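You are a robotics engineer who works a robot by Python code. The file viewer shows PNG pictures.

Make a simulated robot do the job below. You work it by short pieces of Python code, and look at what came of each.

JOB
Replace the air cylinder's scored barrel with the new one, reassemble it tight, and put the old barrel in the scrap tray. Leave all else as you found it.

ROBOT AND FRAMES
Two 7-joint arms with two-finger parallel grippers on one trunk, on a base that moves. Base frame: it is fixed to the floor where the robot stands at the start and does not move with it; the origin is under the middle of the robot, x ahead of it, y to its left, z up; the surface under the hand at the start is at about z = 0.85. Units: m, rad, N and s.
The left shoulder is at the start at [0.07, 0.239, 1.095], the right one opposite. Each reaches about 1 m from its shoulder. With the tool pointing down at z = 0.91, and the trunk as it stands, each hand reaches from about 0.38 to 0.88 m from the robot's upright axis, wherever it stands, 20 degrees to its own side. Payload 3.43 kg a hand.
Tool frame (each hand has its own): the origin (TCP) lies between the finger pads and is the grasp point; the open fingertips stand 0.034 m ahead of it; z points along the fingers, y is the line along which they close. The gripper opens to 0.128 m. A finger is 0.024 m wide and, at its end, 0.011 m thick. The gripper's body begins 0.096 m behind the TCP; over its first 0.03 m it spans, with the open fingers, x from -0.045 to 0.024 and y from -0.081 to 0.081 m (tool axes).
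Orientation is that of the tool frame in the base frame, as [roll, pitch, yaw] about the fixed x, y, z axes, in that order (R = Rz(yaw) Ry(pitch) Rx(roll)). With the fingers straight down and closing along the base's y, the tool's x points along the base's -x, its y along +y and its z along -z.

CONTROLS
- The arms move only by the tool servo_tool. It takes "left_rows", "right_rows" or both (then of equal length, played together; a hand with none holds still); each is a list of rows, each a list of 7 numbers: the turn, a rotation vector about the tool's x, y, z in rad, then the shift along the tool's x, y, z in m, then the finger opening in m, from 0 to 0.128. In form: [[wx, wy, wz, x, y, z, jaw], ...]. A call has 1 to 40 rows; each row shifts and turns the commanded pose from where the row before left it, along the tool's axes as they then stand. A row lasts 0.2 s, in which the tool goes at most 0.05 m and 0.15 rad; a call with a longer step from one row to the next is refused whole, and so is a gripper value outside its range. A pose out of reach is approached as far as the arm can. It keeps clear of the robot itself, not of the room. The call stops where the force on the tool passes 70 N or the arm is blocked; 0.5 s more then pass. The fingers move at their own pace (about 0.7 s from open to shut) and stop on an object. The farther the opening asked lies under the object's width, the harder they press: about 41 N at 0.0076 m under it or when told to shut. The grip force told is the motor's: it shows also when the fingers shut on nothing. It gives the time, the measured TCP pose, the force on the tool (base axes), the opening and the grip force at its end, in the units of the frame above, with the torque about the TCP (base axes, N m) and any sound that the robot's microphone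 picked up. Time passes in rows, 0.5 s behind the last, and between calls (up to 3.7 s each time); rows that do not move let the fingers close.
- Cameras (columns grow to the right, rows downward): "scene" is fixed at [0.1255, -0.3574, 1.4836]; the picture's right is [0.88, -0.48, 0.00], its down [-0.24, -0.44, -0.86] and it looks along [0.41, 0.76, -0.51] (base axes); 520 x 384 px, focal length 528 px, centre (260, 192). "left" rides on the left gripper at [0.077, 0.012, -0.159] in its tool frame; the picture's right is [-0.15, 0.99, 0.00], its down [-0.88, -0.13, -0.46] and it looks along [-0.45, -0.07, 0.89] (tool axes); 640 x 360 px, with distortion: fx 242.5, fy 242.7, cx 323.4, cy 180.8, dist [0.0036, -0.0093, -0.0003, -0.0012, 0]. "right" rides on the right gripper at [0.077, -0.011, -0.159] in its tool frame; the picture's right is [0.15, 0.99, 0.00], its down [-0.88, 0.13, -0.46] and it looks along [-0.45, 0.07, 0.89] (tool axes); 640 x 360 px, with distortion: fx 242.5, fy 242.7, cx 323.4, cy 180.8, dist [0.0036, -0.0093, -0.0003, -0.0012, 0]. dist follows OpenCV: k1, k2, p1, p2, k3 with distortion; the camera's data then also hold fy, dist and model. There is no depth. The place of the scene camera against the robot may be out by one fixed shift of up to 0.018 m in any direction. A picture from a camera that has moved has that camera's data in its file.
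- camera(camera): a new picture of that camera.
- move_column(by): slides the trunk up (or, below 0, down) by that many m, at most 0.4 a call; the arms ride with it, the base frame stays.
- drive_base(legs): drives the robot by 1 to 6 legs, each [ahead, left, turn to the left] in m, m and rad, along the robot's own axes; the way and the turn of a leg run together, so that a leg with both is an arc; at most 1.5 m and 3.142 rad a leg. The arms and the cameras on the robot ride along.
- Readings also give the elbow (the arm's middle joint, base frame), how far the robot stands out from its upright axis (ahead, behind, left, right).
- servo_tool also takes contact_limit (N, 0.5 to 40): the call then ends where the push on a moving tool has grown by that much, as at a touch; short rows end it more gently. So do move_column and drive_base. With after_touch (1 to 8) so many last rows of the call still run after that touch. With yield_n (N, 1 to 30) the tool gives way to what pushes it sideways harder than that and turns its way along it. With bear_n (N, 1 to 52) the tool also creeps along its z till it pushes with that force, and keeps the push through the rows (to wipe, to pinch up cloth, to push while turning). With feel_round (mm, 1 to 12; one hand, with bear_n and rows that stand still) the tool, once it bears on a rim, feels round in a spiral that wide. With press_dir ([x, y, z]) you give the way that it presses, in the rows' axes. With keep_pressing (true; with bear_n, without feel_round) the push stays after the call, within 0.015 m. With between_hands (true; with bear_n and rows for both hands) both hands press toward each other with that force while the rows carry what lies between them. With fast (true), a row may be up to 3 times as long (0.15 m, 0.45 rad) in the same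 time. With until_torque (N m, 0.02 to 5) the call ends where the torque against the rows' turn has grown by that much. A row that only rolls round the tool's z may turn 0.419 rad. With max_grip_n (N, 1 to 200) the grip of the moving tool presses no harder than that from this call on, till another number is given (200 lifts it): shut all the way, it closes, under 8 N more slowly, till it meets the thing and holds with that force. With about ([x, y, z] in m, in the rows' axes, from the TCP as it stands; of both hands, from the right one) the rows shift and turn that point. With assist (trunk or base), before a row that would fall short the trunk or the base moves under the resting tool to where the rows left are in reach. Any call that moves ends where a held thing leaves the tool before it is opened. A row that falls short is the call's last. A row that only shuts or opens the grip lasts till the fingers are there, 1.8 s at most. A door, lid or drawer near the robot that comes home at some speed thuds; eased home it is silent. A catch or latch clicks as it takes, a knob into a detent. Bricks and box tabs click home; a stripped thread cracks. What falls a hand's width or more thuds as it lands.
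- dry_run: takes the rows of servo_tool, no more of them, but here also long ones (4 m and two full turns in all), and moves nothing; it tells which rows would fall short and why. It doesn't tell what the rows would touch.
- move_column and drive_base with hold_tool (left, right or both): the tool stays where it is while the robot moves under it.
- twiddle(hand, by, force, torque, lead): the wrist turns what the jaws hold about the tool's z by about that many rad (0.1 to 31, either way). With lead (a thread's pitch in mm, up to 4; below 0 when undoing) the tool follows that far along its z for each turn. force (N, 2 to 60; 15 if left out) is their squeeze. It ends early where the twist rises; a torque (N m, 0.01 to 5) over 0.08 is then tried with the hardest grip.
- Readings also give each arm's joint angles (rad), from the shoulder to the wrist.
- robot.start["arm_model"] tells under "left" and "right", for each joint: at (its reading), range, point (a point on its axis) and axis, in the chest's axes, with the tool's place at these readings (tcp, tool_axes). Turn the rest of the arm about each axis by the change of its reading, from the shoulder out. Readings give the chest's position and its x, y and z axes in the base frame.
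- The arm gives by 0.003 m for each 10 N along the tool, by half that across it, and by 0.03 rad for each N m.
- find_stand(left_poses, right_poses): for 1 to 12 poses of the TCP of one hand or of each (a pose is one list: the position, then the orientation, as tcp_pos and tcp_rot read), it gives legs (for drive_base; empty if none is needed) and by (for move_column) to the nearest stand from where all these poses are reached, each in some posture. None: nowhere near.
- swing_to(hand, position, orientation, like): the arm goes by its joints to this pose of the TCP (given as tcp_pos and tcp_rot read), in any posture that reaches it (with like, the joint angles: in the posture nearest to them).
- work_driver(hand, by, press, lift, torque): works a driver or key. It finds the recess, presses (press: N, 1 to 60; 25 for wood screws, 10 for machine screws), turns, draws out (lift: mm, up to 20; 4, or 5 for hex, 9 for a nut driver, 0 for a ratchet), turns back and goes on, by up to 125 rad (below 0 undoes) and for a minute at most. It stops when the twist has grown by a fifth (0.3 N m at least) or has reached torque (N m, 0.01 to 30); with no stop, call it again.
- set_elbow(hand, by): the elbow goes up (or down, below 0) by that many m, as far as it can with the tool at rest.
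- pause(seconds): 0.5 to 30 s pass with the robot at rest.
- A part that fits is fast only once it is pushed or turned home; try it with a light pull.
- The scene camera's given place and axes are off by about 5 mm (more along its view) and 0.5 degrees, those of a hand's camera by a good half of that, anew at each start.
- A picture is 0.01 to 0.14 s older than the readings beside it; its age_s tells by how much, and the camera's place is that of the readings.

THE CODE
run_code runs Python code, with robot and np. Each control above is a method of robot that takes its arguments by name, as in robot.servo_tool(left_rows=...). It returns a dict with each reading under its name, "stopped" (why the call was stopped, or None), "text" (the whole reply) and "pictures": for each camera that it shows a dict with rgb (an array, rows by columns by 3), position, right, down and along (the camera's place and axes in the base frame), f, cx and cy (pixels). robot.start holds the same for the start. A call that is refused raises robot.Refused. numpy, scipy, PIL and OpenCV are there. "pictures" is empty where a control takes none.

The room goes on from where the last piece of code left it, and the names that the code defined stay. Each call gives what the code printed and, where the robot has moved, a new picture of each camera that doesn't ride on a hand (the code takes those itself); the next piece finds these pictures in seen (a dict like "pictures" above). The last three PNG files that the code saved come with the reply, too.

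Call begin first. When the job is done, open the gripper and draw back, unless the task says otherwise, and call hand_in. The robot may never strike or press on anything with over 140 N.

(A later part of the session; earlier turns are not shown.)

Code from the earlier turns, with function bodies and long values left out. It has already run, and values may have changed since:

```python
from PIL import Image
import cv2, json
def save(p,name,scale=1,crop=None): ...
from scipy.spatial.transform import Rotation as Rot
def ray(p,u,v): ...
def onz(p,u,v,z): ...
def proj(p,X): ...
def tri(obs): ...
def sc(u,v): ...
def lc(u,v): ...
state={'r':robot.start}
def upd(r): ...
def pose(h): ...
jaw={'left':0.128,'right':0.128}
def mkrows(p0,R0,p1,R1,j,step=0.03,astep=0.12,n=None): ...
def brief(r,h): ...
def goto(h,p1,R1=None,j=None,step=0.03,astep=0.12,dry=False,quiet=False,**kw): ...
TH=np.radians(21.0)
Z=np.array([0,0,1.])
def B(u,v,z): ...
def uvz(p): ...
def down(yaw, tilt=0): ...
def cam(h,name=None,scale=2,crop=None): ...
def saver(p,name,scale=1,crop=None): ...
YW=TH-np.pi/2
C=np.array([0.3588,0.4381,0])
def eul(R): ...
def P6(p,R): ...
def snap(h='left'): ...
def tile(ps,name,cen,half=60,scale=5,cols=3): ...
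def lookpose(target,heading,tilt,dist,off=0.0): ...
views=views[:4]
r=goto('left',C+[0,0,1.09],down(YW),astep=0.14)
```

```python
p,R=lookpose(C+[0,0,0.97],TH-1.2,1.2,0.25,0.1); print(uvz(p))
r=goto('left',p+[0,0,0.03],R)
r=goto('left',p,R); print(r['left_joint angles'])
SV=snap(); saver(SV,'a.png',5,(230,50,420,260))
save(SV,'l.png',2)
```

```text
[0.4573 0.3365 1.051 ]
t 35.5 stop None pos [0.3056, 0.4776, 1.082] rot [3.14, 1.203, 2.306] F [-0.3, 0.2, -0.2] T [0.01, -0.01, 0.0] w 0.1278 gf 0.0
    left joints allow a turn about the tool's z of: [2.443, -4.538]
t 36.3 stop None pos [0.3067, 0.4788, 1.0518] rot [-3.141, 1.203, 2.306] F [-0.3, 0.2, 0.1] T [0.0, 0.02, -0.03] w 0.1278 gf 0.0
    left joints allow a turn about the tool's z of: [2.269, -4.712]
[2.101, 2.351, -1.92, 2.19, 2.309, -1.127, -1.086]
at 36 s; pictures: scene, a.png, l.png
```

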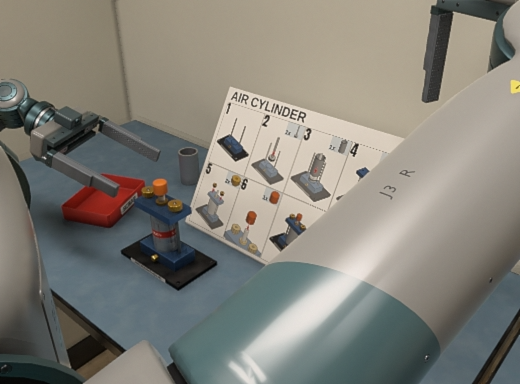

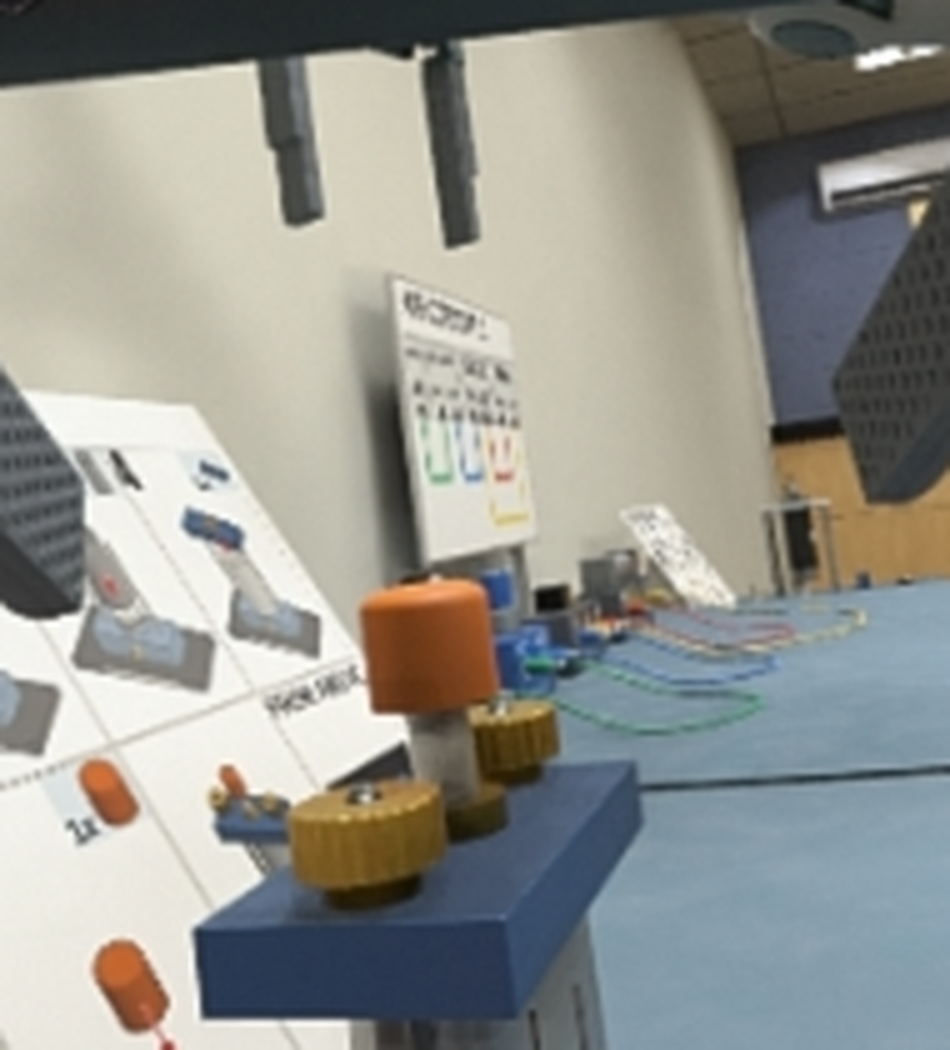

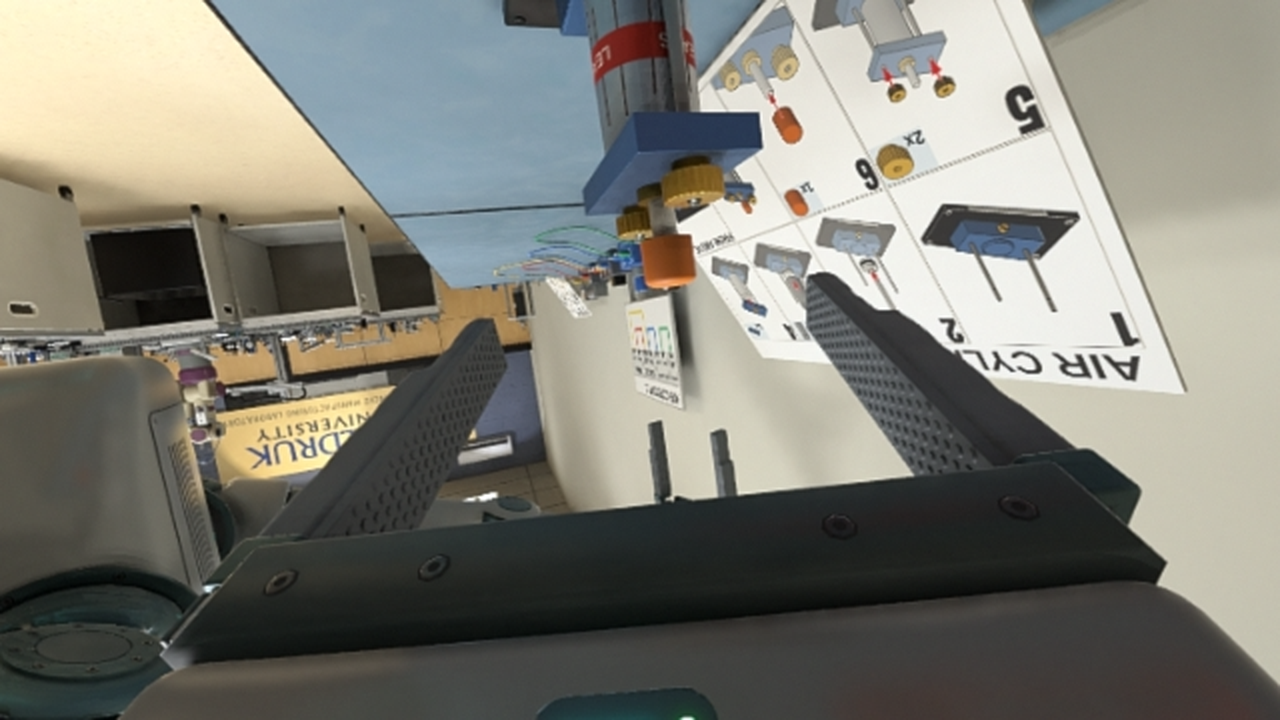

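```python
from scipy.optimize import least_squares
org=[(259,75),(258,75),(260,75),(257,77),(256,74),(259,74)]
off=[0,520,1040,0,520,1040]
ann={0:{'rL':(241,118),'rR':(278,383),'Lf':(138,69),'Lb':(333,40),'Rf':(202,410),'Rb':(365,389)},
1:{'rR':(649,273),'rL':(923,238),'Rf':(591,173),'Lf':(957,119),'Rb':(632,347),'Lb':(968,302)},
2:{'rR':(1207,152),'rL':(1400,345),'Rb':(1115,173),'Lb':(1361,407),'Lf':(1491,296),'Rf':(1247,30)},
3:{'rR':(287,103),'rL':(265,372),'Rb':(190,33),'Rf':(389,49),'Lb':(177,383),'Lf':(347,395)},
4:{'rL':(680,182),'rR':(899,344),'Lf':(595,214),'Rf':(871,411),'Rb':(985,285),'Lb':(705,55)},
5:{'rL':(1175,282),'rR':(1448,245),'Lf':(1158,353),'Rf':(1491,308),'Rb':(1482,128),'Lb':(1119,180)}}
obs=[]
for i,a in ann.items():
    for k,(x,y) in a.items(): obs.append((views[i],k,org[i][0]+(x-off[i])/4-0.5,org[i][1]+y/4-0.5))
def svp(x,y): return (420-x/5-0.5,260-y/5-0.5)
for k,q in {'rL':(365,791),'rR':(502,703),'Lb':(195,930),'Lf':(507,921),'Rf':(636,762)}.items(): obs.append((SV,k,*svp(*q)))
names=sorted({o[1] for o in obs})
def corr(p,c):
    q=dict(p); R=p['R']; dR=R@Rot.from_rotvec(c[3:6]).as_matrix()@R.T
    q['position']=p['position']+R@c[:3]
    for k in ('right','down','along'): q[k]=dR@p[k]
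    return q
X0=np.array([tri([(o[0],o[2],o[3]) for o in obs if o[1]==n])[0] for n in names])
def res(x):
    c=x[:6];X=x[6:].reshape(-1,3);e=[]
    for p,k,u,v in obs: e+=list((proj(corr(p,c),X[names.index(k)])[0]-[u,v])/0.4)
    return np.r_[e,c[:3]/0.003,c[3:]/0.005]
print('before',np.std(res(np.r_[np.zeros(6),X0.ravel()])[:-6])*.4)
sol=least_squares(res,np.r_[np.zeros(6),X0.ravel()])
print('after',np.std(sol.fun[:-6])*.4); CAL=sol.x[:6]; print(CAL)
cov=np.linalg.inv(sol.jac.T@sol.jac); print(np.sqrt(np.diag(cov))[:12])
PT=dict(zip(names,sol.x[6:].reshape(-1,3)))
for n in names: print(n,PT[n],uvz(PT[n]),uvz(X0[names.index(n)]))
e=sol.fun[:-6].reshape(-1,2)*.4
for i in range(7): print(i,e[[j for j,o in enumerate(obs) if o[0] is (views+[SV])[i]]].mean(0))
for p in views+[SV]: print(p['R'].T@(p['position']-p['tcp']))
```

```text
before 1.090875753685829
after 0.6743061763629224
[ 0.0049  0.0006 -0.0083  0.0064 -0.0019  0.0016]
[0.0013 0.0007 0.0025 0.0025 0.0033 0.0036 0.0003 0.0007 0.0007 0.0006 0.0005 0.0007]
Lb [0.3652 0.4955 0.9734] [0.5185 0.3317 0.9734] [0.5173 0.3294 0.9774]
Lf [0.3139 0.4765 0.9734] [0.4638 0.3323 0.9734] [0.465  0.3298 0.9775]
Rb [0.4015 0.3968 0.9751] [0.5171 0.2265 0.9751] [0.5158 0.2292 0.981 ]
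Rf [0.3509 0.3776 0.9734] [0.4629 0.2268 0.9734] [0.4644 0.2292 0.9777]
rL [0.3443 0.473  0.9909] [0.491  0.3182 0.9909] [0.4911 0.3164 0.9944]
rR [0.3715 0.3998 0.9911] [0.4901 0.2401 0.9911] [0.4903 0.242  0.9947]
0 [0.5194 0.922 ]
1 [ 0.1035 -0.6745]
2 [-0.4048 -0.6574]
3 [-0.048   1.2513]
4 [-0.8393 -0.0825]
5 [ 0.4276 -0.754 ]
6 [ 0.2605 -0.0245]
[ 0.0778  0.012  -0.1585]
[ 0.077   0.0108 -0.1592]
[ 0.0772  0.0124 -0.1574]
[ 0.0787  0.0121 -0.1589]
[ 0.0755  0.0138 -0.1577]
[ 0.0767  0.0119 -0.1585]
[ 0.0779  0.0104 -0.158 ]
at 36 s; pictures: none, as the robot has not moved
```

```python
allv=views+[SV]
def rel(p): return p['R'].T@np.stack([p['right'],p['down'],p['along']],1)
Mrel=Rot.from_matrix([rel(p) for p in allv]).mean().as_matrix()
trel=np.mean([p['R'].T@(p['position']-p['tcp']) for p in allv],0)
for p in allv: print(Rot.from_matrix(rel(p)@Mrel.T).as_rotvec(), p['R'].T@(p['position']-p['tcp'])-trel)
def fromtcp(p):
    q=dict(p); M=p['R']@Mrel; q['right'],q['down'],q['along']=M.T; q['position']=p['tcp']+p['R']@trel; return q
def BA(use,sr=0.002,st=0.0005):
    vv=[use(p) for p in allv]; idx=[[i for i,p in enumerate(allv) if p is o[0]][0] for o in obs]; n=len(names)
    def res(x):
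        c=x[:6];X=x[6:6+3*n].reshape(-1,3);N=x[6+3*n:].reshape(-1,6);e=[]
        cs=[corr(p,c+N[i]) for i,p in enumerate(vv)]
        for i,(p,k,u,v) in zip(idx,obs): e+=list((proj(cs[i],X[names.index(k)])[0]-[u,v])/0.35)
        return np.r_[e,c[:3]/0.003,c[3:]/0.005,(N/np.r_[[st]*3,[sr]*3]).ravel()]
    sol=least_squares(res,np.r_[np.zeros(6),X0.ravel(),np.zeros(6*len(vv))])
    print('cost',sol.cost,'cal',sol.x[:6])
    PT=dict(zip(names,sol.x[6:6+3*n].reshape(-1,3)))
    for k in names: print(k,PT[k],uvz(PT[k]))
    return sol.x[:6],PT
c1,PT1=BA(lambda p:p); c2,PT2=BA(fromtcp)
```

```text
[ 0.0005 -0.0009  0.0007] [ 0.0005  0.0001 -0.0002]
[ 0.0013 -0.0015 -0.0018] [-0.0003 -0.0011 -0.0009]
[-0.0023  0.0004  0.0013] [-0.      0.0005  0.0009]
[ 0.      0.0014 -0.0011] [ 0.0015  0.0002 -0.0006]
[0.0002 0.0002 0.0011] [-0.0018  0.0019  0.0006]
[-0.0001 -0.0004 -0.0006] [-0.0006 -0.     -0.0002]
[0.0003 0.0008 0.0002] [ 0.0006 -0.0016  0.0004]
cost 23.840482229993874 cal [ 0.0012 -0.001  -0.0006  0.0028  0.0006 -0.002 ]
Lb [0.3648 0.4933 0.9757] [0.5173 0.3298 0.9757]
Lf [0.3153 0.4748 0.9758] [0.4645 0.3303 0.9758]
Rb [0.4    0.3983 0.9773] [0.5162 0.2285 0.9773]
Rf [0.3513 0.3798 0.9758] [0.464  0.2287 0.9758]
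rL [0.3447 0.4716 0.9927] [0.4908 0.3167 0.9927]
rR [0.371  0.4012 0.9929] [0.4902 0.2416 0.9929]
cost 16.003633363344544 cal [ 0.0006 -0.0013  0.0001  0.002   0.0001 -0.0021]
Lb [0.3647 0.4938 0.9772] [0.5174 0.3303 0.9772]
Lf [0.3156 0.4754 0.9773] [0.465  0.3307 0.9773]
Rb [0.3996 0.3996 0.9788] [0.5163 0.2299 0.9788]
Rf [0.3513 0.3812 0.9774] [0.4645 0.23   0.9774]
rL [0.3448 0.4723 0.9942] [0.4911 0.3173 0.9942]
rR [0.3709 0.4025 0.9944] [0.4905 0.2428 0.9944]
at 36 s; pictures: none, as the robot has not moved
```

```python
CAL=np.array([0.0008,-0.0012,-0.0002,0.0023,0.0003,-0.002])
def fix(p): return corr(fromtcp(p),CAL)
RL=(PT1['rL']+2*PT2['rL'])/3; RR=(PT1['rR']+2*PT2['rR'])/3; C=(RL+RR)/2; C[2]=0
print(RL,RR,C,uvz(C))
def onaxis(p,u,v,axis,fwd=0):
    # point of the ray at the horizontal range of a vertical axis (minus fwd); gives side offset and z
    o,d=ray(p,u,v); n=np.r_[(axis-o)[:2],0]; L=np.linalg.norm(n); n/=L
    X=o+d*(L-fwd)/(d@n); return round(float((X-axis)@np.cross(Z,n)),4),round(float(X[2]),4)
q=fix(SV)
for nm,pt,ax,f in [('nut left',(289,815),RL,0),('nut right',(445,795),RL,0),('nut top front',(368,812),RL,.0125),('knurl bottom front',(372,890),RL,.0125),('collar l',(323,895),RL,0),('collar r',(422,888),RL,0),('collar bottom',(372,910),RL,.008),
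 ('cap l',(361,612),C,0),('cap r',(491,605),C,0),('cap top',(425,582),C,0),('cap bottom',(436,712),C,.011),('rod l',(411,740),C,0),('rod r',(474,740),C,0),('bush top',(475,797),C,0.006),('bush r',(508,810),C,0),
 ('plate top',(507,921),PT2['Lf'],0),('plate bot',(516,1019),PT2['Lf'],0),('barrel r',(606,1040),C,0),('barrel l',(353,1040),C,0)]:
    print(nm,onaxis(q,*svp(*pt),ax,f))
for i,(x,y) in enumerate([(261,290),(785,288),(1310,288),(276,279),(793,297),(1310,298)]):
    pass
print(tri([(fix(views[i]),org[i][0]+(x-off[i])/4-0.5,org[i][1]+y/4-0.5) for i,(x,y) in enumerate([(261,290),(785,288),(1310,288),(276,279),(793,297),(1310,298)])]))
```

```text
[0.3448 0.472  0.9937] [0.3709 0.4021 0.9939] [0.3579 0.4371 0.    ] [0.4907 0.2798 0.    ]
nut left (0.0132, 0.992)
nut right (-0.0125, 0.9911)
nut top front (0.0004, 0.9932)
knurl bottom front (0.0012, 0.9816)
collar l (0.0093, 0.9787)
collar r (-0.0068, 0.9771)
collar bottom (0.0016, 0.9774)
cap l (0.013, 1.0206)
cap r (-0.0124, 1.0184)
cap top (-0.0001, 1.0246)
cap bottom (0.001, 1.0012)
rod l (0.0065, 0.995)
rod r (-0.0056, 0.9932)
bush top (-0.0042, 0.9839)
bush r (-0.0103, 0.9792)
plate top (0.0002, 0.977)
plate bot (0.0008, 0.9633)
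barrel r (-0.023, 0.9345)
barrel l (0.0245, 0.9419)
(array([0.3578, 0.4376, 1.0206]), [0.0003, 0.0004, 0.0015, 0.0009, 0.0008, 0.0006])
at 36 s; pictures: none, as the robot has not moved
```

```python
TH=np.radians(20.5); U=np.array([np.cos(TH),np.sin(TH),0]);V=np.array([-np.sin(TH),np.cos(TH),0]); YW=TH-np.pi/2
p,R=pose('left')
r=goto('left',p+[0,0,0.06],quiet=True)
r=goto('left',C+[0,0,1.11],down(YW))
r=goto('left',C+[0,0,1.09],down(YW),j=0.05)
def err(h,p,R):
    a,b=pose(h); return np.r_[uvz(a-p)*1000,uvz(Rot.from_matrix(b@R.T).as_rotvec())*1000]
for i in range(4):
    upd(robot.servo_tool(left_rows=[[0,0,0,0,0,0,0.05]])); print('still',err('left',C+[0,0,1.09],down(YW)))
for i in range(8):
    upd(robot.servo_tool(left_rows=[[0,0,0,0,0,-0.005,0.05],[0,0,0,0,0,0.005,0.05]])); print('updown',err('left',C+[0,0,1.09],down(YW)))
print(state['r']['left_joint angles'])
```

```text
t 40.1 stop None pos [0.3581, 0.437, 1.1129] rot [3.138, -0.001, 1.938] F [0.1, 0.4, -0.9] T [0.01, 0.02, -0.03] w 0.1278 gf 0.0
    left joints allow a turn about the tool's z of: [2.618, -3.316]
t 41.0 stop None pos [0.3583, 0.4355, 1.0887] rot [3.141, 0.001, 1.92] F [0.3, 0.0, -1.0] T [0.02, 0.01, -0.01] w 0.0503 gf 0.2
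    left joints allow a turn about the tool's z of: [2.618, -3.316]
still [ 0.0946 -1.5877 -1.3    -1.0025 -0.5884 -8.5885]
still [-0.0341 -1.6464 -1.2    -1.0025 -0.5884 -8.5885]
still [ 0.0946 -1.5877 -1.2    -1.0025 -0.5884 -8.5885]
still [ 0.0946 -1.5877 -1.2    -1.0025 -0.5884 -8.5885]
updown [ -1.9293  -2.4324  -1.2     -1.0031  -0.5874 -10.5885]
updown [ 0.2225 -0.6747 -3.4    -1.0025 -0.5884 -8.5885]
updown [ 0.3048 -1.0257 -3.     -1.0025 -0.5884 -8.5885]
updown [-1.9555  0.3531 -1.6    -1.0025 -0.5884 -8.5885]
updown [-2.1542  0.1072 -1.4    -1.0025 -0.5884 -8.5885]
updown [-2.0956 -0.0215 -2.5    -1.0025 -0.5884 -8.5885]
updown [-1.4521  0.2717 -2.1    -1.0025 -0.5884 -8.5885]
updown [-1.5808  0.2131 -2.2    -1.0025 -0.5884 -8.5885]
[1.695, 1.515, -1.318, 2.368, 1.848, -1.826, -0.332]
at 49 s; pictures: scene
```

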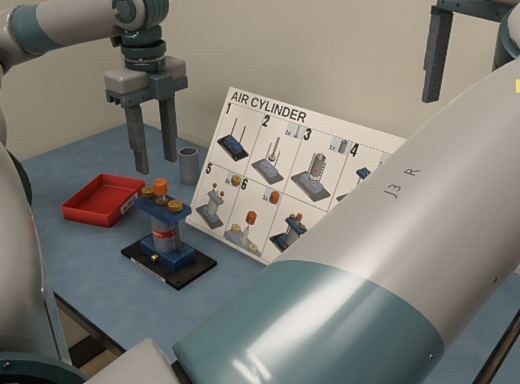

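```python
def gray(p): return cv2.cvtColor(p['rgb'],cv2.COLOR_RGB2GRAY).astype(np.float32)
def shift(p0,p1,box):
    x0,y0,x1,y1=box; a=gray(p0)[y0:y1,x0:x1]; b=gray(p1)[y0:y1,x0:x1]
    W=np.eye(2,3,dtype=np.float32)
    cc,W=cv2.findTransformECC(a,b,W,cv2.MOTION_TRANSLATION,(3,100,1e-6),None,3); return W[:,2]
ref=snap(); 
for i in range(7):
    upd(robot.servo_tool(left_rows=[[0,0,0,0,0,-0.005,0.05],[0,0,0,0,0,0.005,0.05]])); p=snap()
    print(err('left',C+[0,0,1.09],down(YW)),'pix',shift(ref,p,(300,85,350,135)),'campos',uvz(p['position']-ref['position'])*1000,state['r']['left_joint angles'],state['r']['chest position'])
save(p,'l.png',2)
```

```text
[-1.9091  0.7628 -0.8    -1.0025 -0.5884 -8.5885] pix [-0.1085  0.1494] campos [-0.2565 -0.9717  0.1   ] [1.693, 1.515, -1.314, 2.367, 1.85, -1.827, -0.332] [0.0045, 0.0035, 1.218]
[-2.2137  1.0902 -1.2    -1.0025 -0.5884 -8.5885] pix [0.2286 0.5223] campos [-0.4675 -0.6793 -0.3   ] [1.689, 1.517, -1.311, 2.368, 1.848, -1.827, -0.332] [0.0044, 0.0035, 1.218]
[-0.8315 -0.0671 -0.4    -1.0025 -0.5884 -8.5885] pix [-0.5208 -1.1559] campos [ 0.5278 -1.1582  0.4   ] [1.688, 1.511, -1.309, 2.368, 1.848, -1.826, -0.326] [0.0045, 0.0035, 1.218]
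[-0.7965  0.0266 -0.3    -1.0025 -0.5884 -8.5885] pix [-0.5814 -1.1749] campos [ 0.4692 -1.0295  0.6   ] [1.686, 1.511, -1.307, 2.368, 1.848, -1.827, -0.328] [0.0046, 0.0034, 1.218]
[-2.2707 -0.4899 -0.8    -1.0025 -0.5884 -8.5885] pix [-0.207  -0.4434] campos [ 0.4481 -3.3703  0.6   ] [1.681, 1.513, -1.306, 2.37, 1.847, -1.824, -0.33] [0.0045, 0.0034, 1.218]
[-3.4052 -1.24   -2.6    -1.0025 -0.5884 -8.5885] pix [ 1.0375 -0.728 ] campos [-0.3494 -1.7911  0.2   ] [1.679, 1.515, -1.302, 2.374, 1.848, -1.826, -0.326] [0.0044, 0.0035, 1.218]
[-1.5914 -0.9574 -2.4    -1.0025 -0.5884 -8.5885] pix [-0.3545 -1.3476] campos [ 1.0198 -1.5557 -0.3   ] [1.677, 1.511, -1.299, 2.368, 1.848, -1.827, -0.326] [0.0045, 0.0035, 1.218]
at 55 s; pictures: scene, l.png
```

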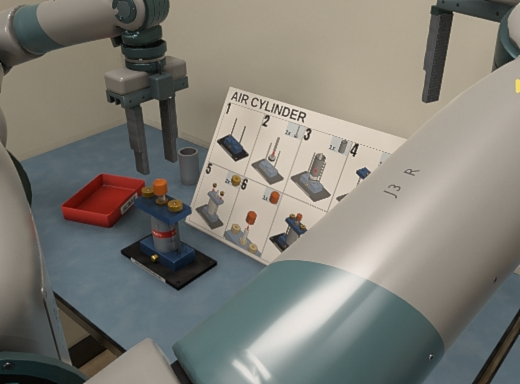

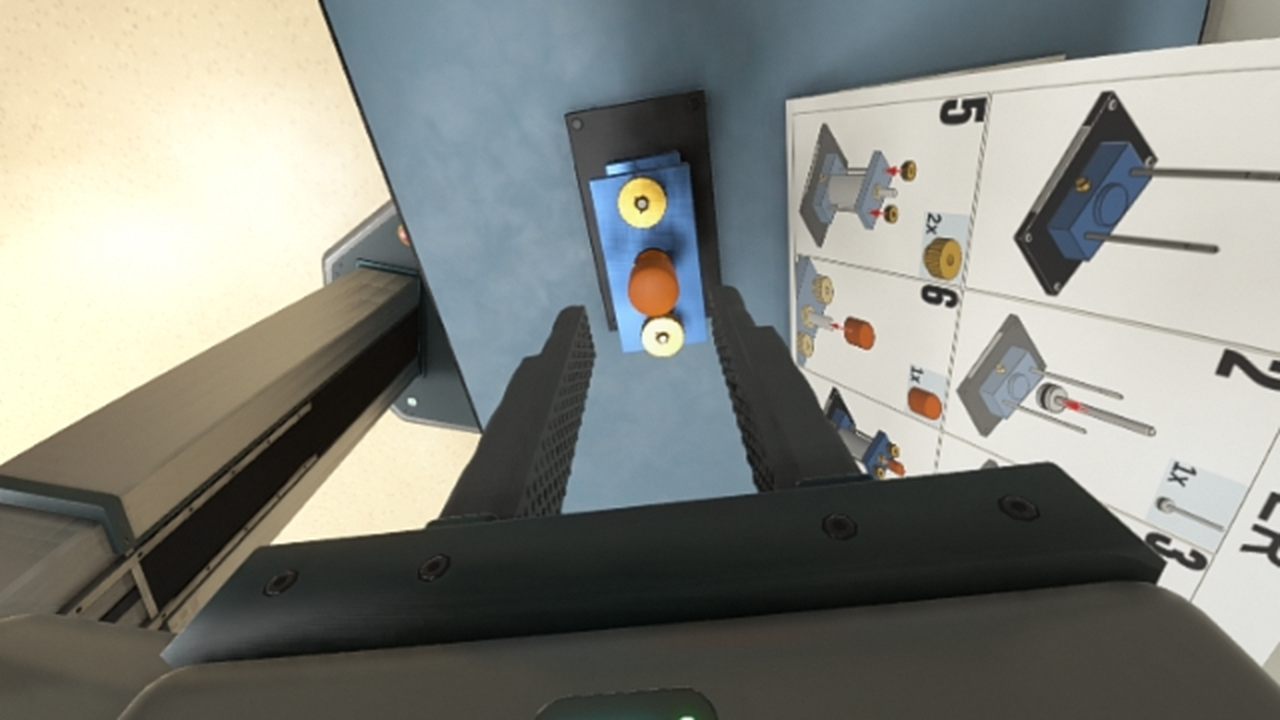

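```python
cmd={}
def sync(h): cmd[h]=pose(h)
cmd['left']=(C+[0,0,1.09]+B(-0.0016,-0.0003,-0.0016),Rot.from_rotvec(B(-0.001,-0.0006,-0.007)).as_matrix()@down(YW)); sync('right')
def go(h,p1=None,R1=None,j=None,step=0.03,astep=0.12,quiet=False,n=None,still=0,**kw):
    p0,R0=cmd[h]
    if p1 is None: p1=p0
    if R1 is None: R1=R0
    if j is None: j=jaw[h]
    p1=np.array(p1,float)
    rows=mkrows(p0,R0,p1,R1,j,step,astep,n)+[[0,0,0,0,0,0,j]]*still
    jaw[h]=j; bad=False
    for i in range(0,len(rows),40):
        r=upd(robot.servo_tool(**{h+'_rows':rows[i:i+40]},**kw))
        if r['stopped'] or 'out of reach' in r['text']: bad=True; break
    if bad or any(k in kw for k in ('bear_n','yield_n')): sync(h)
    else: cmd[h]=(p1,R1)
    if not quiet or bad: rep(r,h)
    return r
def mv(h,du=0,dv=0,dz=0,**kw): return go(h,cmd[h][0]+B(du,dv,dz),**kw)
def rep(r,h):
    p,R=pose(h); hd=np.arctan2(-R[1,0],-R[0,0])
    ex=[l for l in r['text'].split('\n') if not l.startswith(('left_','right_','time_s','trunk travel','robot x','stands out','chest')) and 'joints allow' not in l]
    print('t',r.get('time_s'),'stop:',r['stopped'],'uvz',uvz(p),'cmd',uvz(cmd[h][0]),'hd-YW %.3f'%((hd-YW+np.pi)%(2*np.pi)-np.pi),'zax',uvz(R[:,2])[:2],'F',uvz(np.array(r[h+'_contact_force'])).round(1),'T',uvz(np.array(r[h+'_wrist_torque'])).round(2),'w',r[h+'_grip_width'],'gf',r[h+'_grip_force'],' | '.join(ex))
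def near(name,h='left',crop=(250,90,410,230),scale=6,marks=()):
    p=snap(h); im=Image.fromarray(p['rgb']).crop(crop); im=im.resize((im.width*scale,im.height*scale),Image.BICUBIC)
    a=np.array(im); q=fix(p) if h=='left' else p
    for X in marks:
        u,v=proj(q,X)[0]; cv2.drawMarker(a,(int((u+.5-crop[0])*scale),int((v+.5-crop[1])*scale)),(0,255,0),cv2.MARKER_CROSS,14,1)
    Image.fromarray(a).save(name); return p
go('left',C+[0,0,1.07],down(YW),j=0.045)
r=go('left',C+[0,0,1.038],contact_limit=6,step=0.01)
p=near('a.png',marks=[C+[0,0,1.023],RL,RR])
```

```text
t 56.0 stop: None uvz [0.4875 0.283  1.0706] cmd [0.4883 0.2841 1.07  ] hd-YW 0.001 zax [-0.0026 -0.    ] F [-0.1  0.   0.4] T [-0.03  0.    0.01] w 0.045 gf 0.0 
t 57.7 stop: None uvz [0.4892 0.2844 1.0381] cmd [0.4883 0.2841 1.038 ] hd-YW 0.001 zax [-0.0036 -0.    ] F [-0.4 -0.4 -0.1] T [-0.01 -0.03 -0.03] w 0.045 gf 0.0
at 58 s; pictures: scene, a.png
```

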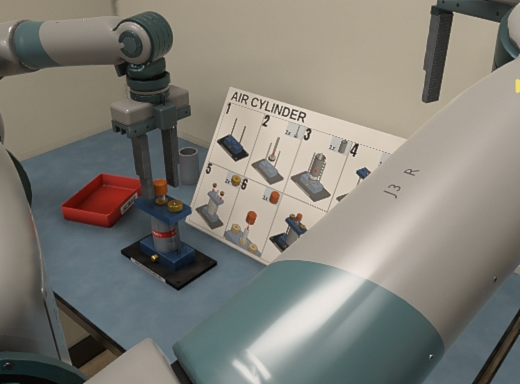

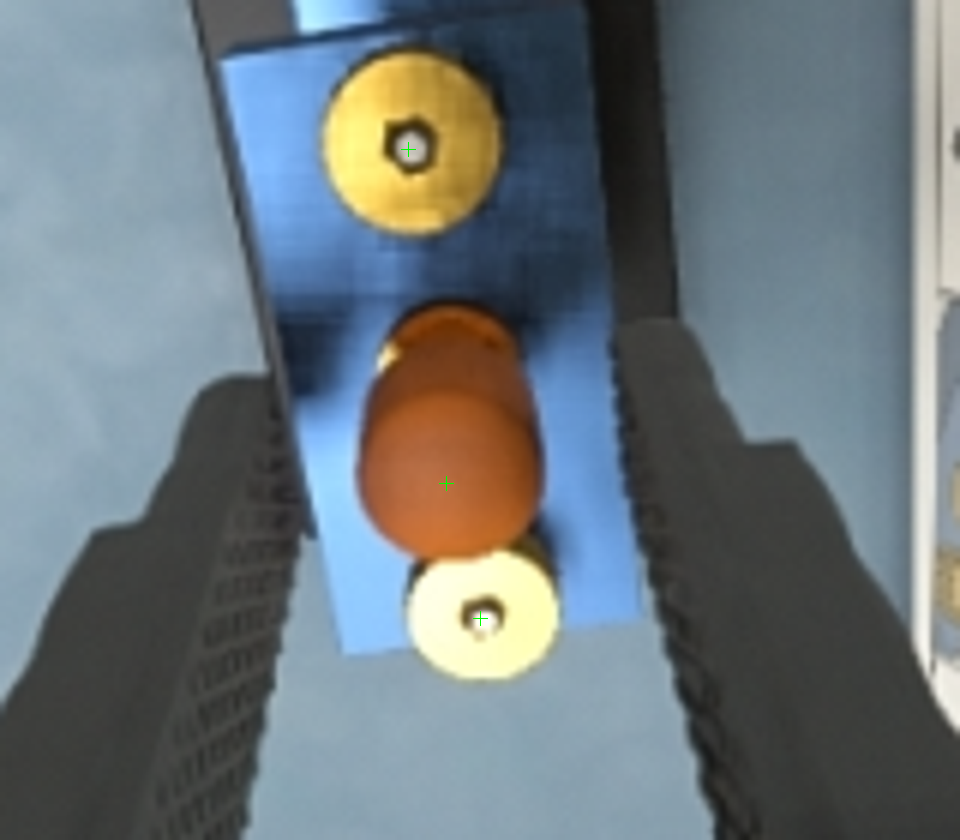

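```python
r=go('left',j=0.0,still=2,max_grip_n=30)
r=upd(robot.pause(seconds=0.6)); rep(r,'left')
for i in range(4):
    r=mv('left',dz=0.003,step=0.0015,still=2,contact_limit=12)
    if r['stopped']: break
p=near('a.png',marks=[C+[0,0,1.023],RL,RR])
def scn(name='s.png',crop=(100,120,250,300),scale=6):
    p=cam('scene'); save(p,name,scale,crop); return p
scn();
```

```text
t 59.2 stop: None uvz [0.4888 0.2846 1.0385] cmd [0.4883 0.2841 1.038 ] hd-YW 0.001 zax [-0.0026 -0.    ] F [0.1 0.2 0.4] T [-0.06 -0.02 -0.03] w 0.0238 gf 24.7 
t 59.8 stop: None uvz [0.4888 0.2846 1.0385] cmd [0.4883 0.2841 1.038 ] hd-YW 0.001 zax [-0.0026 -0.    ] F [ 0.1 -0.6  1. ] T [-0.03 -0.01 -0.01] w 0.0238 gf 24.8 
t 60.8 stop: None uvz [0.4882 0.2846 1.0422] cmd [0.4883 0.2841 1.041 ] hd-YW 0.001 zax [-0.0016  0.003 ] F [-0.3  1.7 -1.8] T [ 0.04 -0.    0.01] w 0.0238 gf 24.6 
t 61.8 stop: None uvz [0.4885 0.2832 1.0426] cmd [0.4883 0.2841 1.044 ] hd-YW 0.001 zax [-0.0016  0.004 ] F [ 0.6  1.6 -1.8] T [0.1  0.01 0.  ] w 0.0238 gf 24.7 
t 62.8 stop: None uvz [0.4886 0.2842 1.0477] cmd [0.4883 0.2841 1.047 ] hd-YW 0.002 zax [-0.0036  0.002 ] F [ 0.1 -0.5 -2.1] T [-0.01  0.07  0.  ] w 0.0238 gf 24.4 
t 63.8 stop: None uvz [0.4889 0.2842 1.0484] cmd [0.4883 0.2841 1.05  ] hd-YW 0.002 zax [-0.0016  0.004 ] F [-0.8  1.  -3. ] T [0.11 0.03 0.01] w 0.0238 gf 24.6
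at 64 s; pictures: scene, a.png, s.png
```

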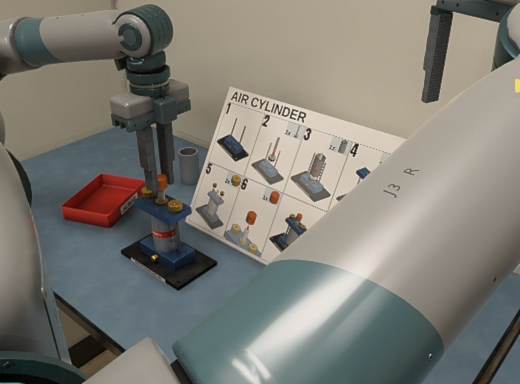

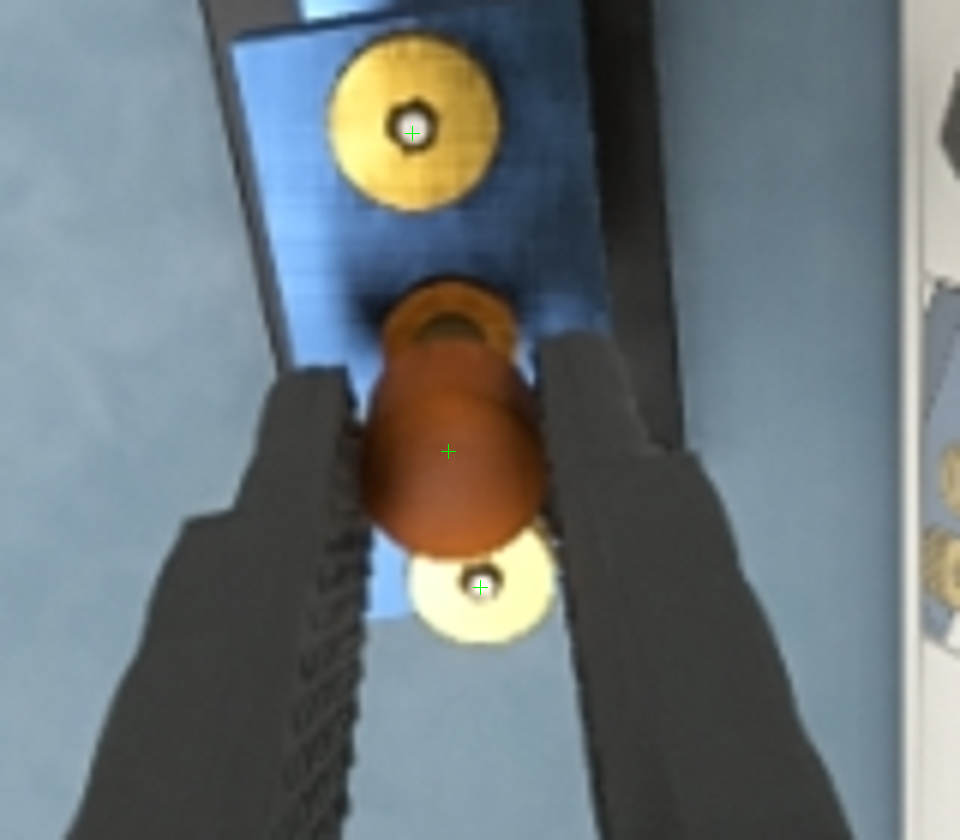

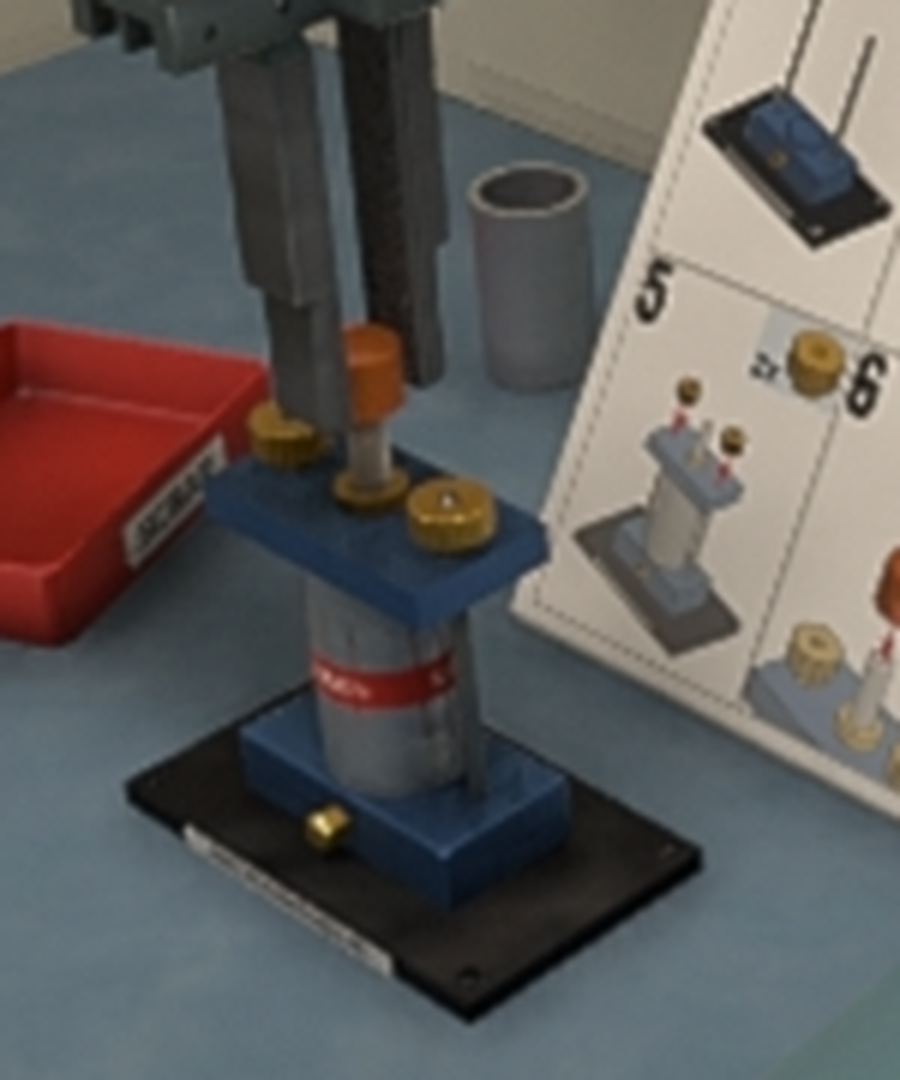

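```python
for i in range(4):
    r=mv('left',dz=0.006,step=0.002,still=2,contact_limit=8)
    if r['stopped']: break
p=near('a.png',marks=[C+[0,0,1.023],RL,RR]); scn();
```

```text
t 65.2 stop: None uvz [0.4894 0.284  1.0551] cmd [0.4883 0.2841 1.056 ] hd-YW 0.002 zax [-0.0016  0.004 ] F [-1.7  1.6 -3. ] T [ 0.05  0.03 -0.02] w 0.0238 gf 24.5 
t 66.6 stop: None uvz [0.4884 0.2832 1.0611] cmd [0.4883 0.2841 1.062 ] hd-YW 0.002 zax [-0.0016  0.004 ] F [-0.7  1.5 -2.9] T [ 0.01  0.01 -0.04] w 0.0238 gf 25.1 
t 68.0 stop: None uvz [0.4896 0.2841 1.0672] cmd [0.4883 0.2841 1.068 ] hd-YW 0.001 zax [-0.0016 -0.001 ] F [ 0.2 -1.1 -2.4] T [-0.04 -0.01  0.01] w 0.0238 gf 24.8 
t 69.4 stop: None uvz [0.4908 0.283  1.0726] cmd [0.4883 0.2841 1.074 ] hd-YW 0.001 zax [-0.0016  0.004 ] F [-0.2  0.3 -1.6] T [ 0.09 -0.02  0.  ] w 0.0238 gf 24.9
at 69 s; pictures: scene, a.png, s.png
```

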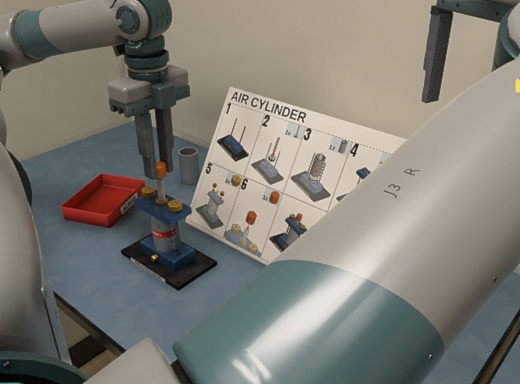

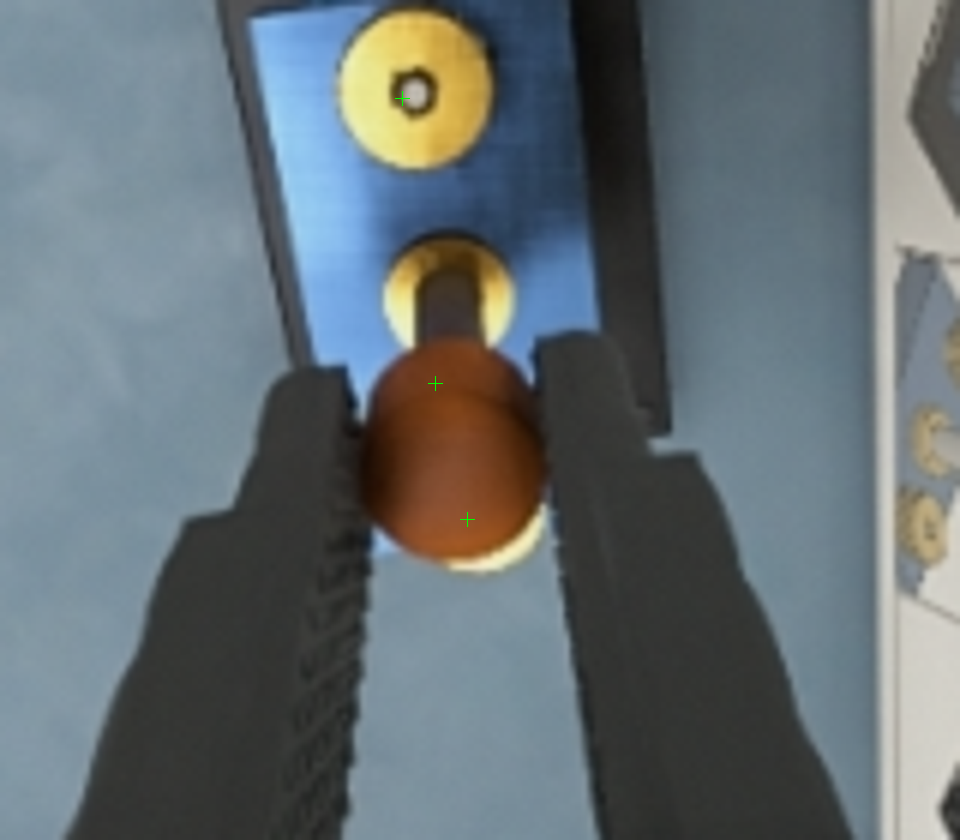

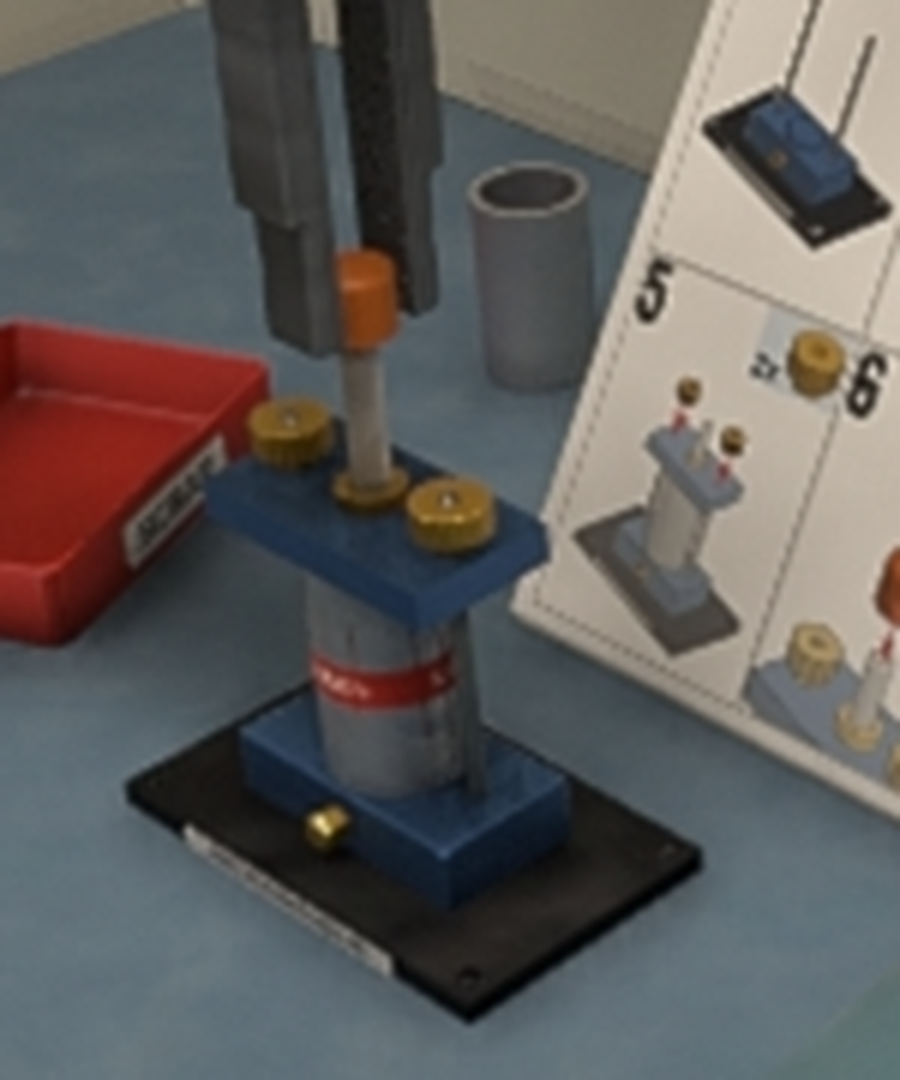

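```python
def fmean(h='left',s=1.5):
    r=upd(robot.pause(seconds=s)); return uvz(np.array(r[h+'_contact_force'])),uvz(np.array(r[h+'_wrist_torque']))
print('after up',fmean())
r=mv('left',dz=-0.008,step=0.002,contact_limit=8); print('after down',fmean())
r=mv('left',dz=0.035,step=0.002,contact_limit=6); print('after up',fmean())
```

```text
after up (array([ 0.5481,  2.0371, -1.4   ]), array([0.0573, 0.0106, 0.    ]))
t 72.3 stop: None uvz [0.4894 0.2843 1.0667] cmd [0.4883 0.2841 1.066 ] hd-YW 0.001 zax [-0.0016  0.001 ] F [-0.3 -0.1 -1. ] T [-0.04 -0.01  0.01] w 0.0238 gf 24.8 
after down (array([ 0.211 , -0.2924, -1.6   ]), array([-0.0457,  0.0491,  0.02  ]))
t 77.8 stop: stopped in row 18 (left hand): the force on the tool changed by as much as was asked; the commanded pose now lies on the row's line, as far along as the tool got uvz [0.489  0.2831 1.0931] cmd [0.489  0.2831 1.0931] hd-YW 0.002 zax [-0.0016  0.004 ] F [ 0.4  1.6 -2.1] T [0.01 0.01 0.02] w 0.0238 gf 24.3 stopped in row 18 (left hand): the force on the tool changed by as much as was asked; the commanded pose now lies on the row's line, as far along as the tool got
after up (array([-0.5042,  0.9358, -0.8   ]), array([-0.007 , -0.0187, -0.02  ]))
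at 79 s; pictures: scene
```

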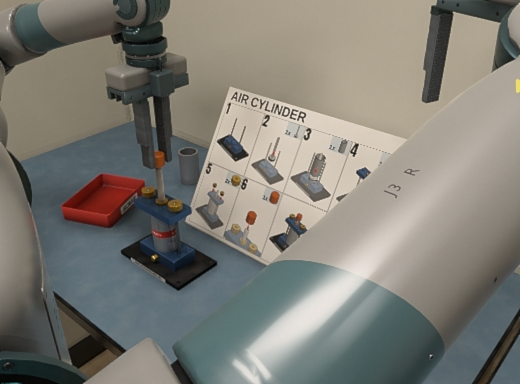

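```python
r=go('left',C+[0,0,1.068],down(YW),step=0.01)
def side(heading,tilt,top=True):
    R=down(heading,tilt)
    return R@Rot.from_euler('z',np.pi).as_matrix() if top else R
print(state['r']['right_joint angles'])
for hd in (TH+0.5,TH+1.0,TH+1.4):
  for top in (True,False):
    R=side(hd,1.45,top); p=C+[0,0,1.012]-R[:,2]*0.024
    p0,R0=pose('right')
    w=Rot.from_matrix(R0.T@R).as_rotvec()
    print(round(hd-TH,2),top,np.linalg.norm(w).round(2),robot.dry_run(right_rows=mkrows(p0,R0,p-R[:,2]*0.06,R,0.04,n=20)+[[0,0,0,0,0,0.06,0.04]])['text'])
```

```text
t 80.4 stop: None uvz [0.4871 0.2836 1.0682] cmd [0.4883 0.2841 1.068 ] hd-YW 0.001 zax [ 0.0016 -0.006 ] F [-0.2  0.7 -1.5] T [ 0.    0.   -0.03] w 0.0238 gf 24.8 
[1.916, -0.086, -1.388, 0.827, -1.412, 1.909, -2.169]
0.5 True 2.51 right hand would fall short: row 20, 21 (row 20: the arm would meet the robot's body; short by 0.024 m and 0.105 rad; the last pose is in reach with the trunk moved by -0.45 m; with assist the robot looks for a place from which the rows are in reach)
0.5 False 1.64 right hand would fall short: row 17, 18, 19, 20, 21 (row 17: joint 2, 5 at its end (1 is at the shoulder); short by 0.006 m and 0.017 rad; no clear posture reaches the last pose from here; it does with the base 0.0 m ahead and 0.1 to the left; it does with the tool turned by [-0.122, 0.14, 0.192] rad about the base axes; with assist the robot looks for a place from which the rows are in reach)
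1.0 True 2.16 every row is in reach
1.0 False 1.9 right hand would fall short: row 18, 19, 20, 21 (row 18: the arm would meet the robot's body; short by 0.017 m and 0.07 rad; another posture of the arm reaches the last pose; with assist the robot looks for a place from which the rows are in reach)
1.4 True 1.91 every row is in reach
1.4 False 2.15 every row is in reach
at 80 s; pictures: scene
```

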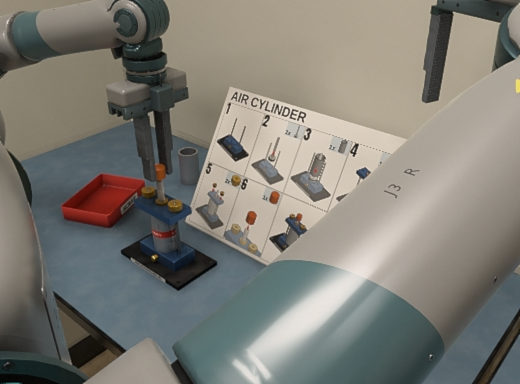

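```python
RS=side(TH+1.2,1.5,True); print(RS)
sync('right')
pst=C+[0,0,1.08]-RS[:,2]*0.17
print(uvz(pst))
p0,R0=cmd['right']
print(robot.dry_run(right_rows=mkrows(p0,R0,pst,RS,0.04,n=20))['text'])
Rm=R0@Rot.from_rotvec(0.5*Rot.from_matrix(R0.T@RS).as_rotvec()).as_matrix()
r=go('right',(p0+pst)/2+[0,0,0.02],Rm,j=0.06); print(uvz(np.array(r['right_elbow'])),r['right_joint angles'])
```

```text
[[ 0.0009  0.9999  0.013 ]
 [ 0.0707 -0.013   0.9974]
 [ 0.9975  0.     -0.0707]]
[0.4268 0.126  1.092 ]
every row is in reach
t 83.4 stop: None uvz [ 0.5396 -0.0214  1.1892] cmd [ 0.5435 -0.0204  1.1888] hd-YW 0.708 zax [-0.064  0.719] F [-0.4  0.4 -0.7] T [-0.01  0.01  0.02] w 0.0596 gf 0.2 
[ 0.3587 -0.4524  1.2562] [1.642, 0.209, -1.293, 1.585, -1.03, 1.197, -1.103]
at 83 s; pictures: scene
```

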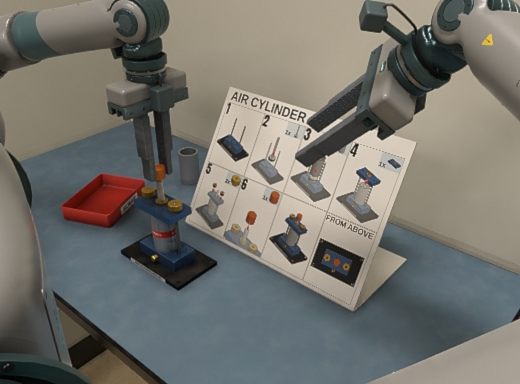

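```python
r=go('right',pst,RS); print(uvz(np.array(r['right_elbow'])),r['right_joint angles'])
r=go('right',C+[0,0,1.014]-RS[:,2]*0.11); print(uvz(np.array(r['right_elbow'])),r['right_joint angles'])
p=near('a.png','right',crop=(220,30,440,260),scale=4,marks=[C+[0,0,1.053],RL,RR,C+[0,0,0.983]])
```

```text
t 85.7 stop: None uvz [0.4255 0.1254 1.0919] cmd [0.4268 0.126  1.092 ] hd-YW -0.330 zax [0.3628 0.929 ] F [ 0.4 -0.8 -1.3] T [-0.03  0.02 -0.01] w 0.0596 gf 0.1 
[ 0.2853 -0.3869  0.9468] [0.864, 0.124, -1.251, 2.238, -2.546, 0.686, 0.398]
t 87.1 stop: None uvz [0.4448 0.1815 1.022 ] cmd [0.4485 0.1818 1.0218] hd-YW -0.323 zax [0.3609 0.9297] F [ 0.4 -0.3 -0.4] T [ 0.02 -0.01 -0.01] w 0.0596 gf 0.2 
[ 0.2657 -0.336   0.9058] [0.742, 0.033, -1.326, 2.03, -2.588, 0.557, 0.244]
at 87 s; pictures: scene, a.png
```

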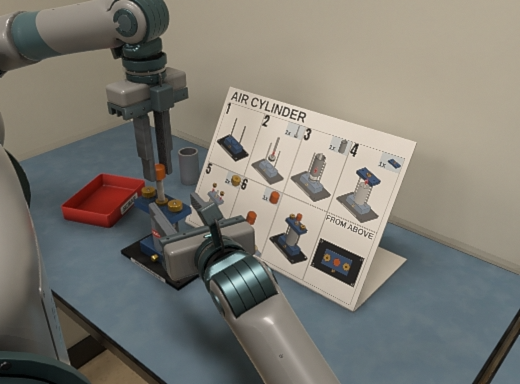

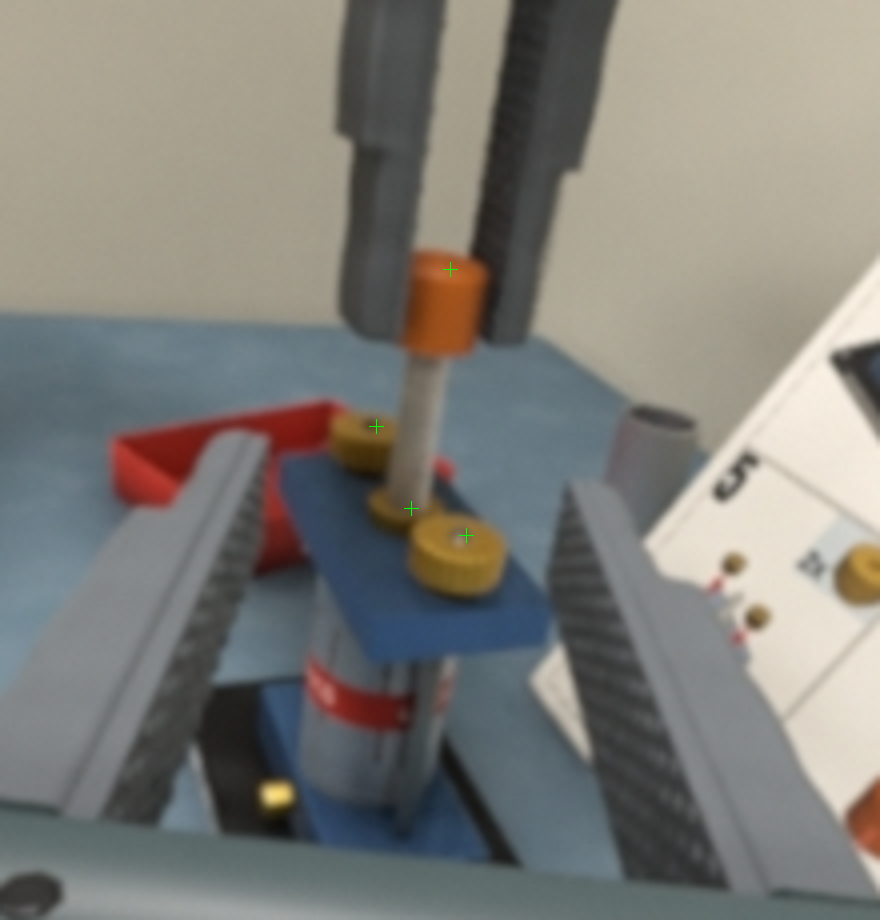

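```python
r=upd(robot.set_elbow(hand='right',by=0.15)); rep(r,'right'); print(uvz(np.array(r['right_elbow'])),r['right_joint angles'])
```

```text
t 88.1 stop: None uvz [0.445  0.1813 1.0221] cmd [0.4485 0.1818 1.0218] hd-YW -0.334 zax [0.3637 0.9287] F [0.3 0.5 0. ] T [-0.01  0.   -0.01] w 0.0596 gf 0.1 right hand out of reach, approached as far as the arm can: row 1
[ 0.3001 -0.3617  0.9542] [0.904, 0.061, -1.478, 2.032, -2.834, 0.475, 0.623]
at 88 s; pictures: scene
```

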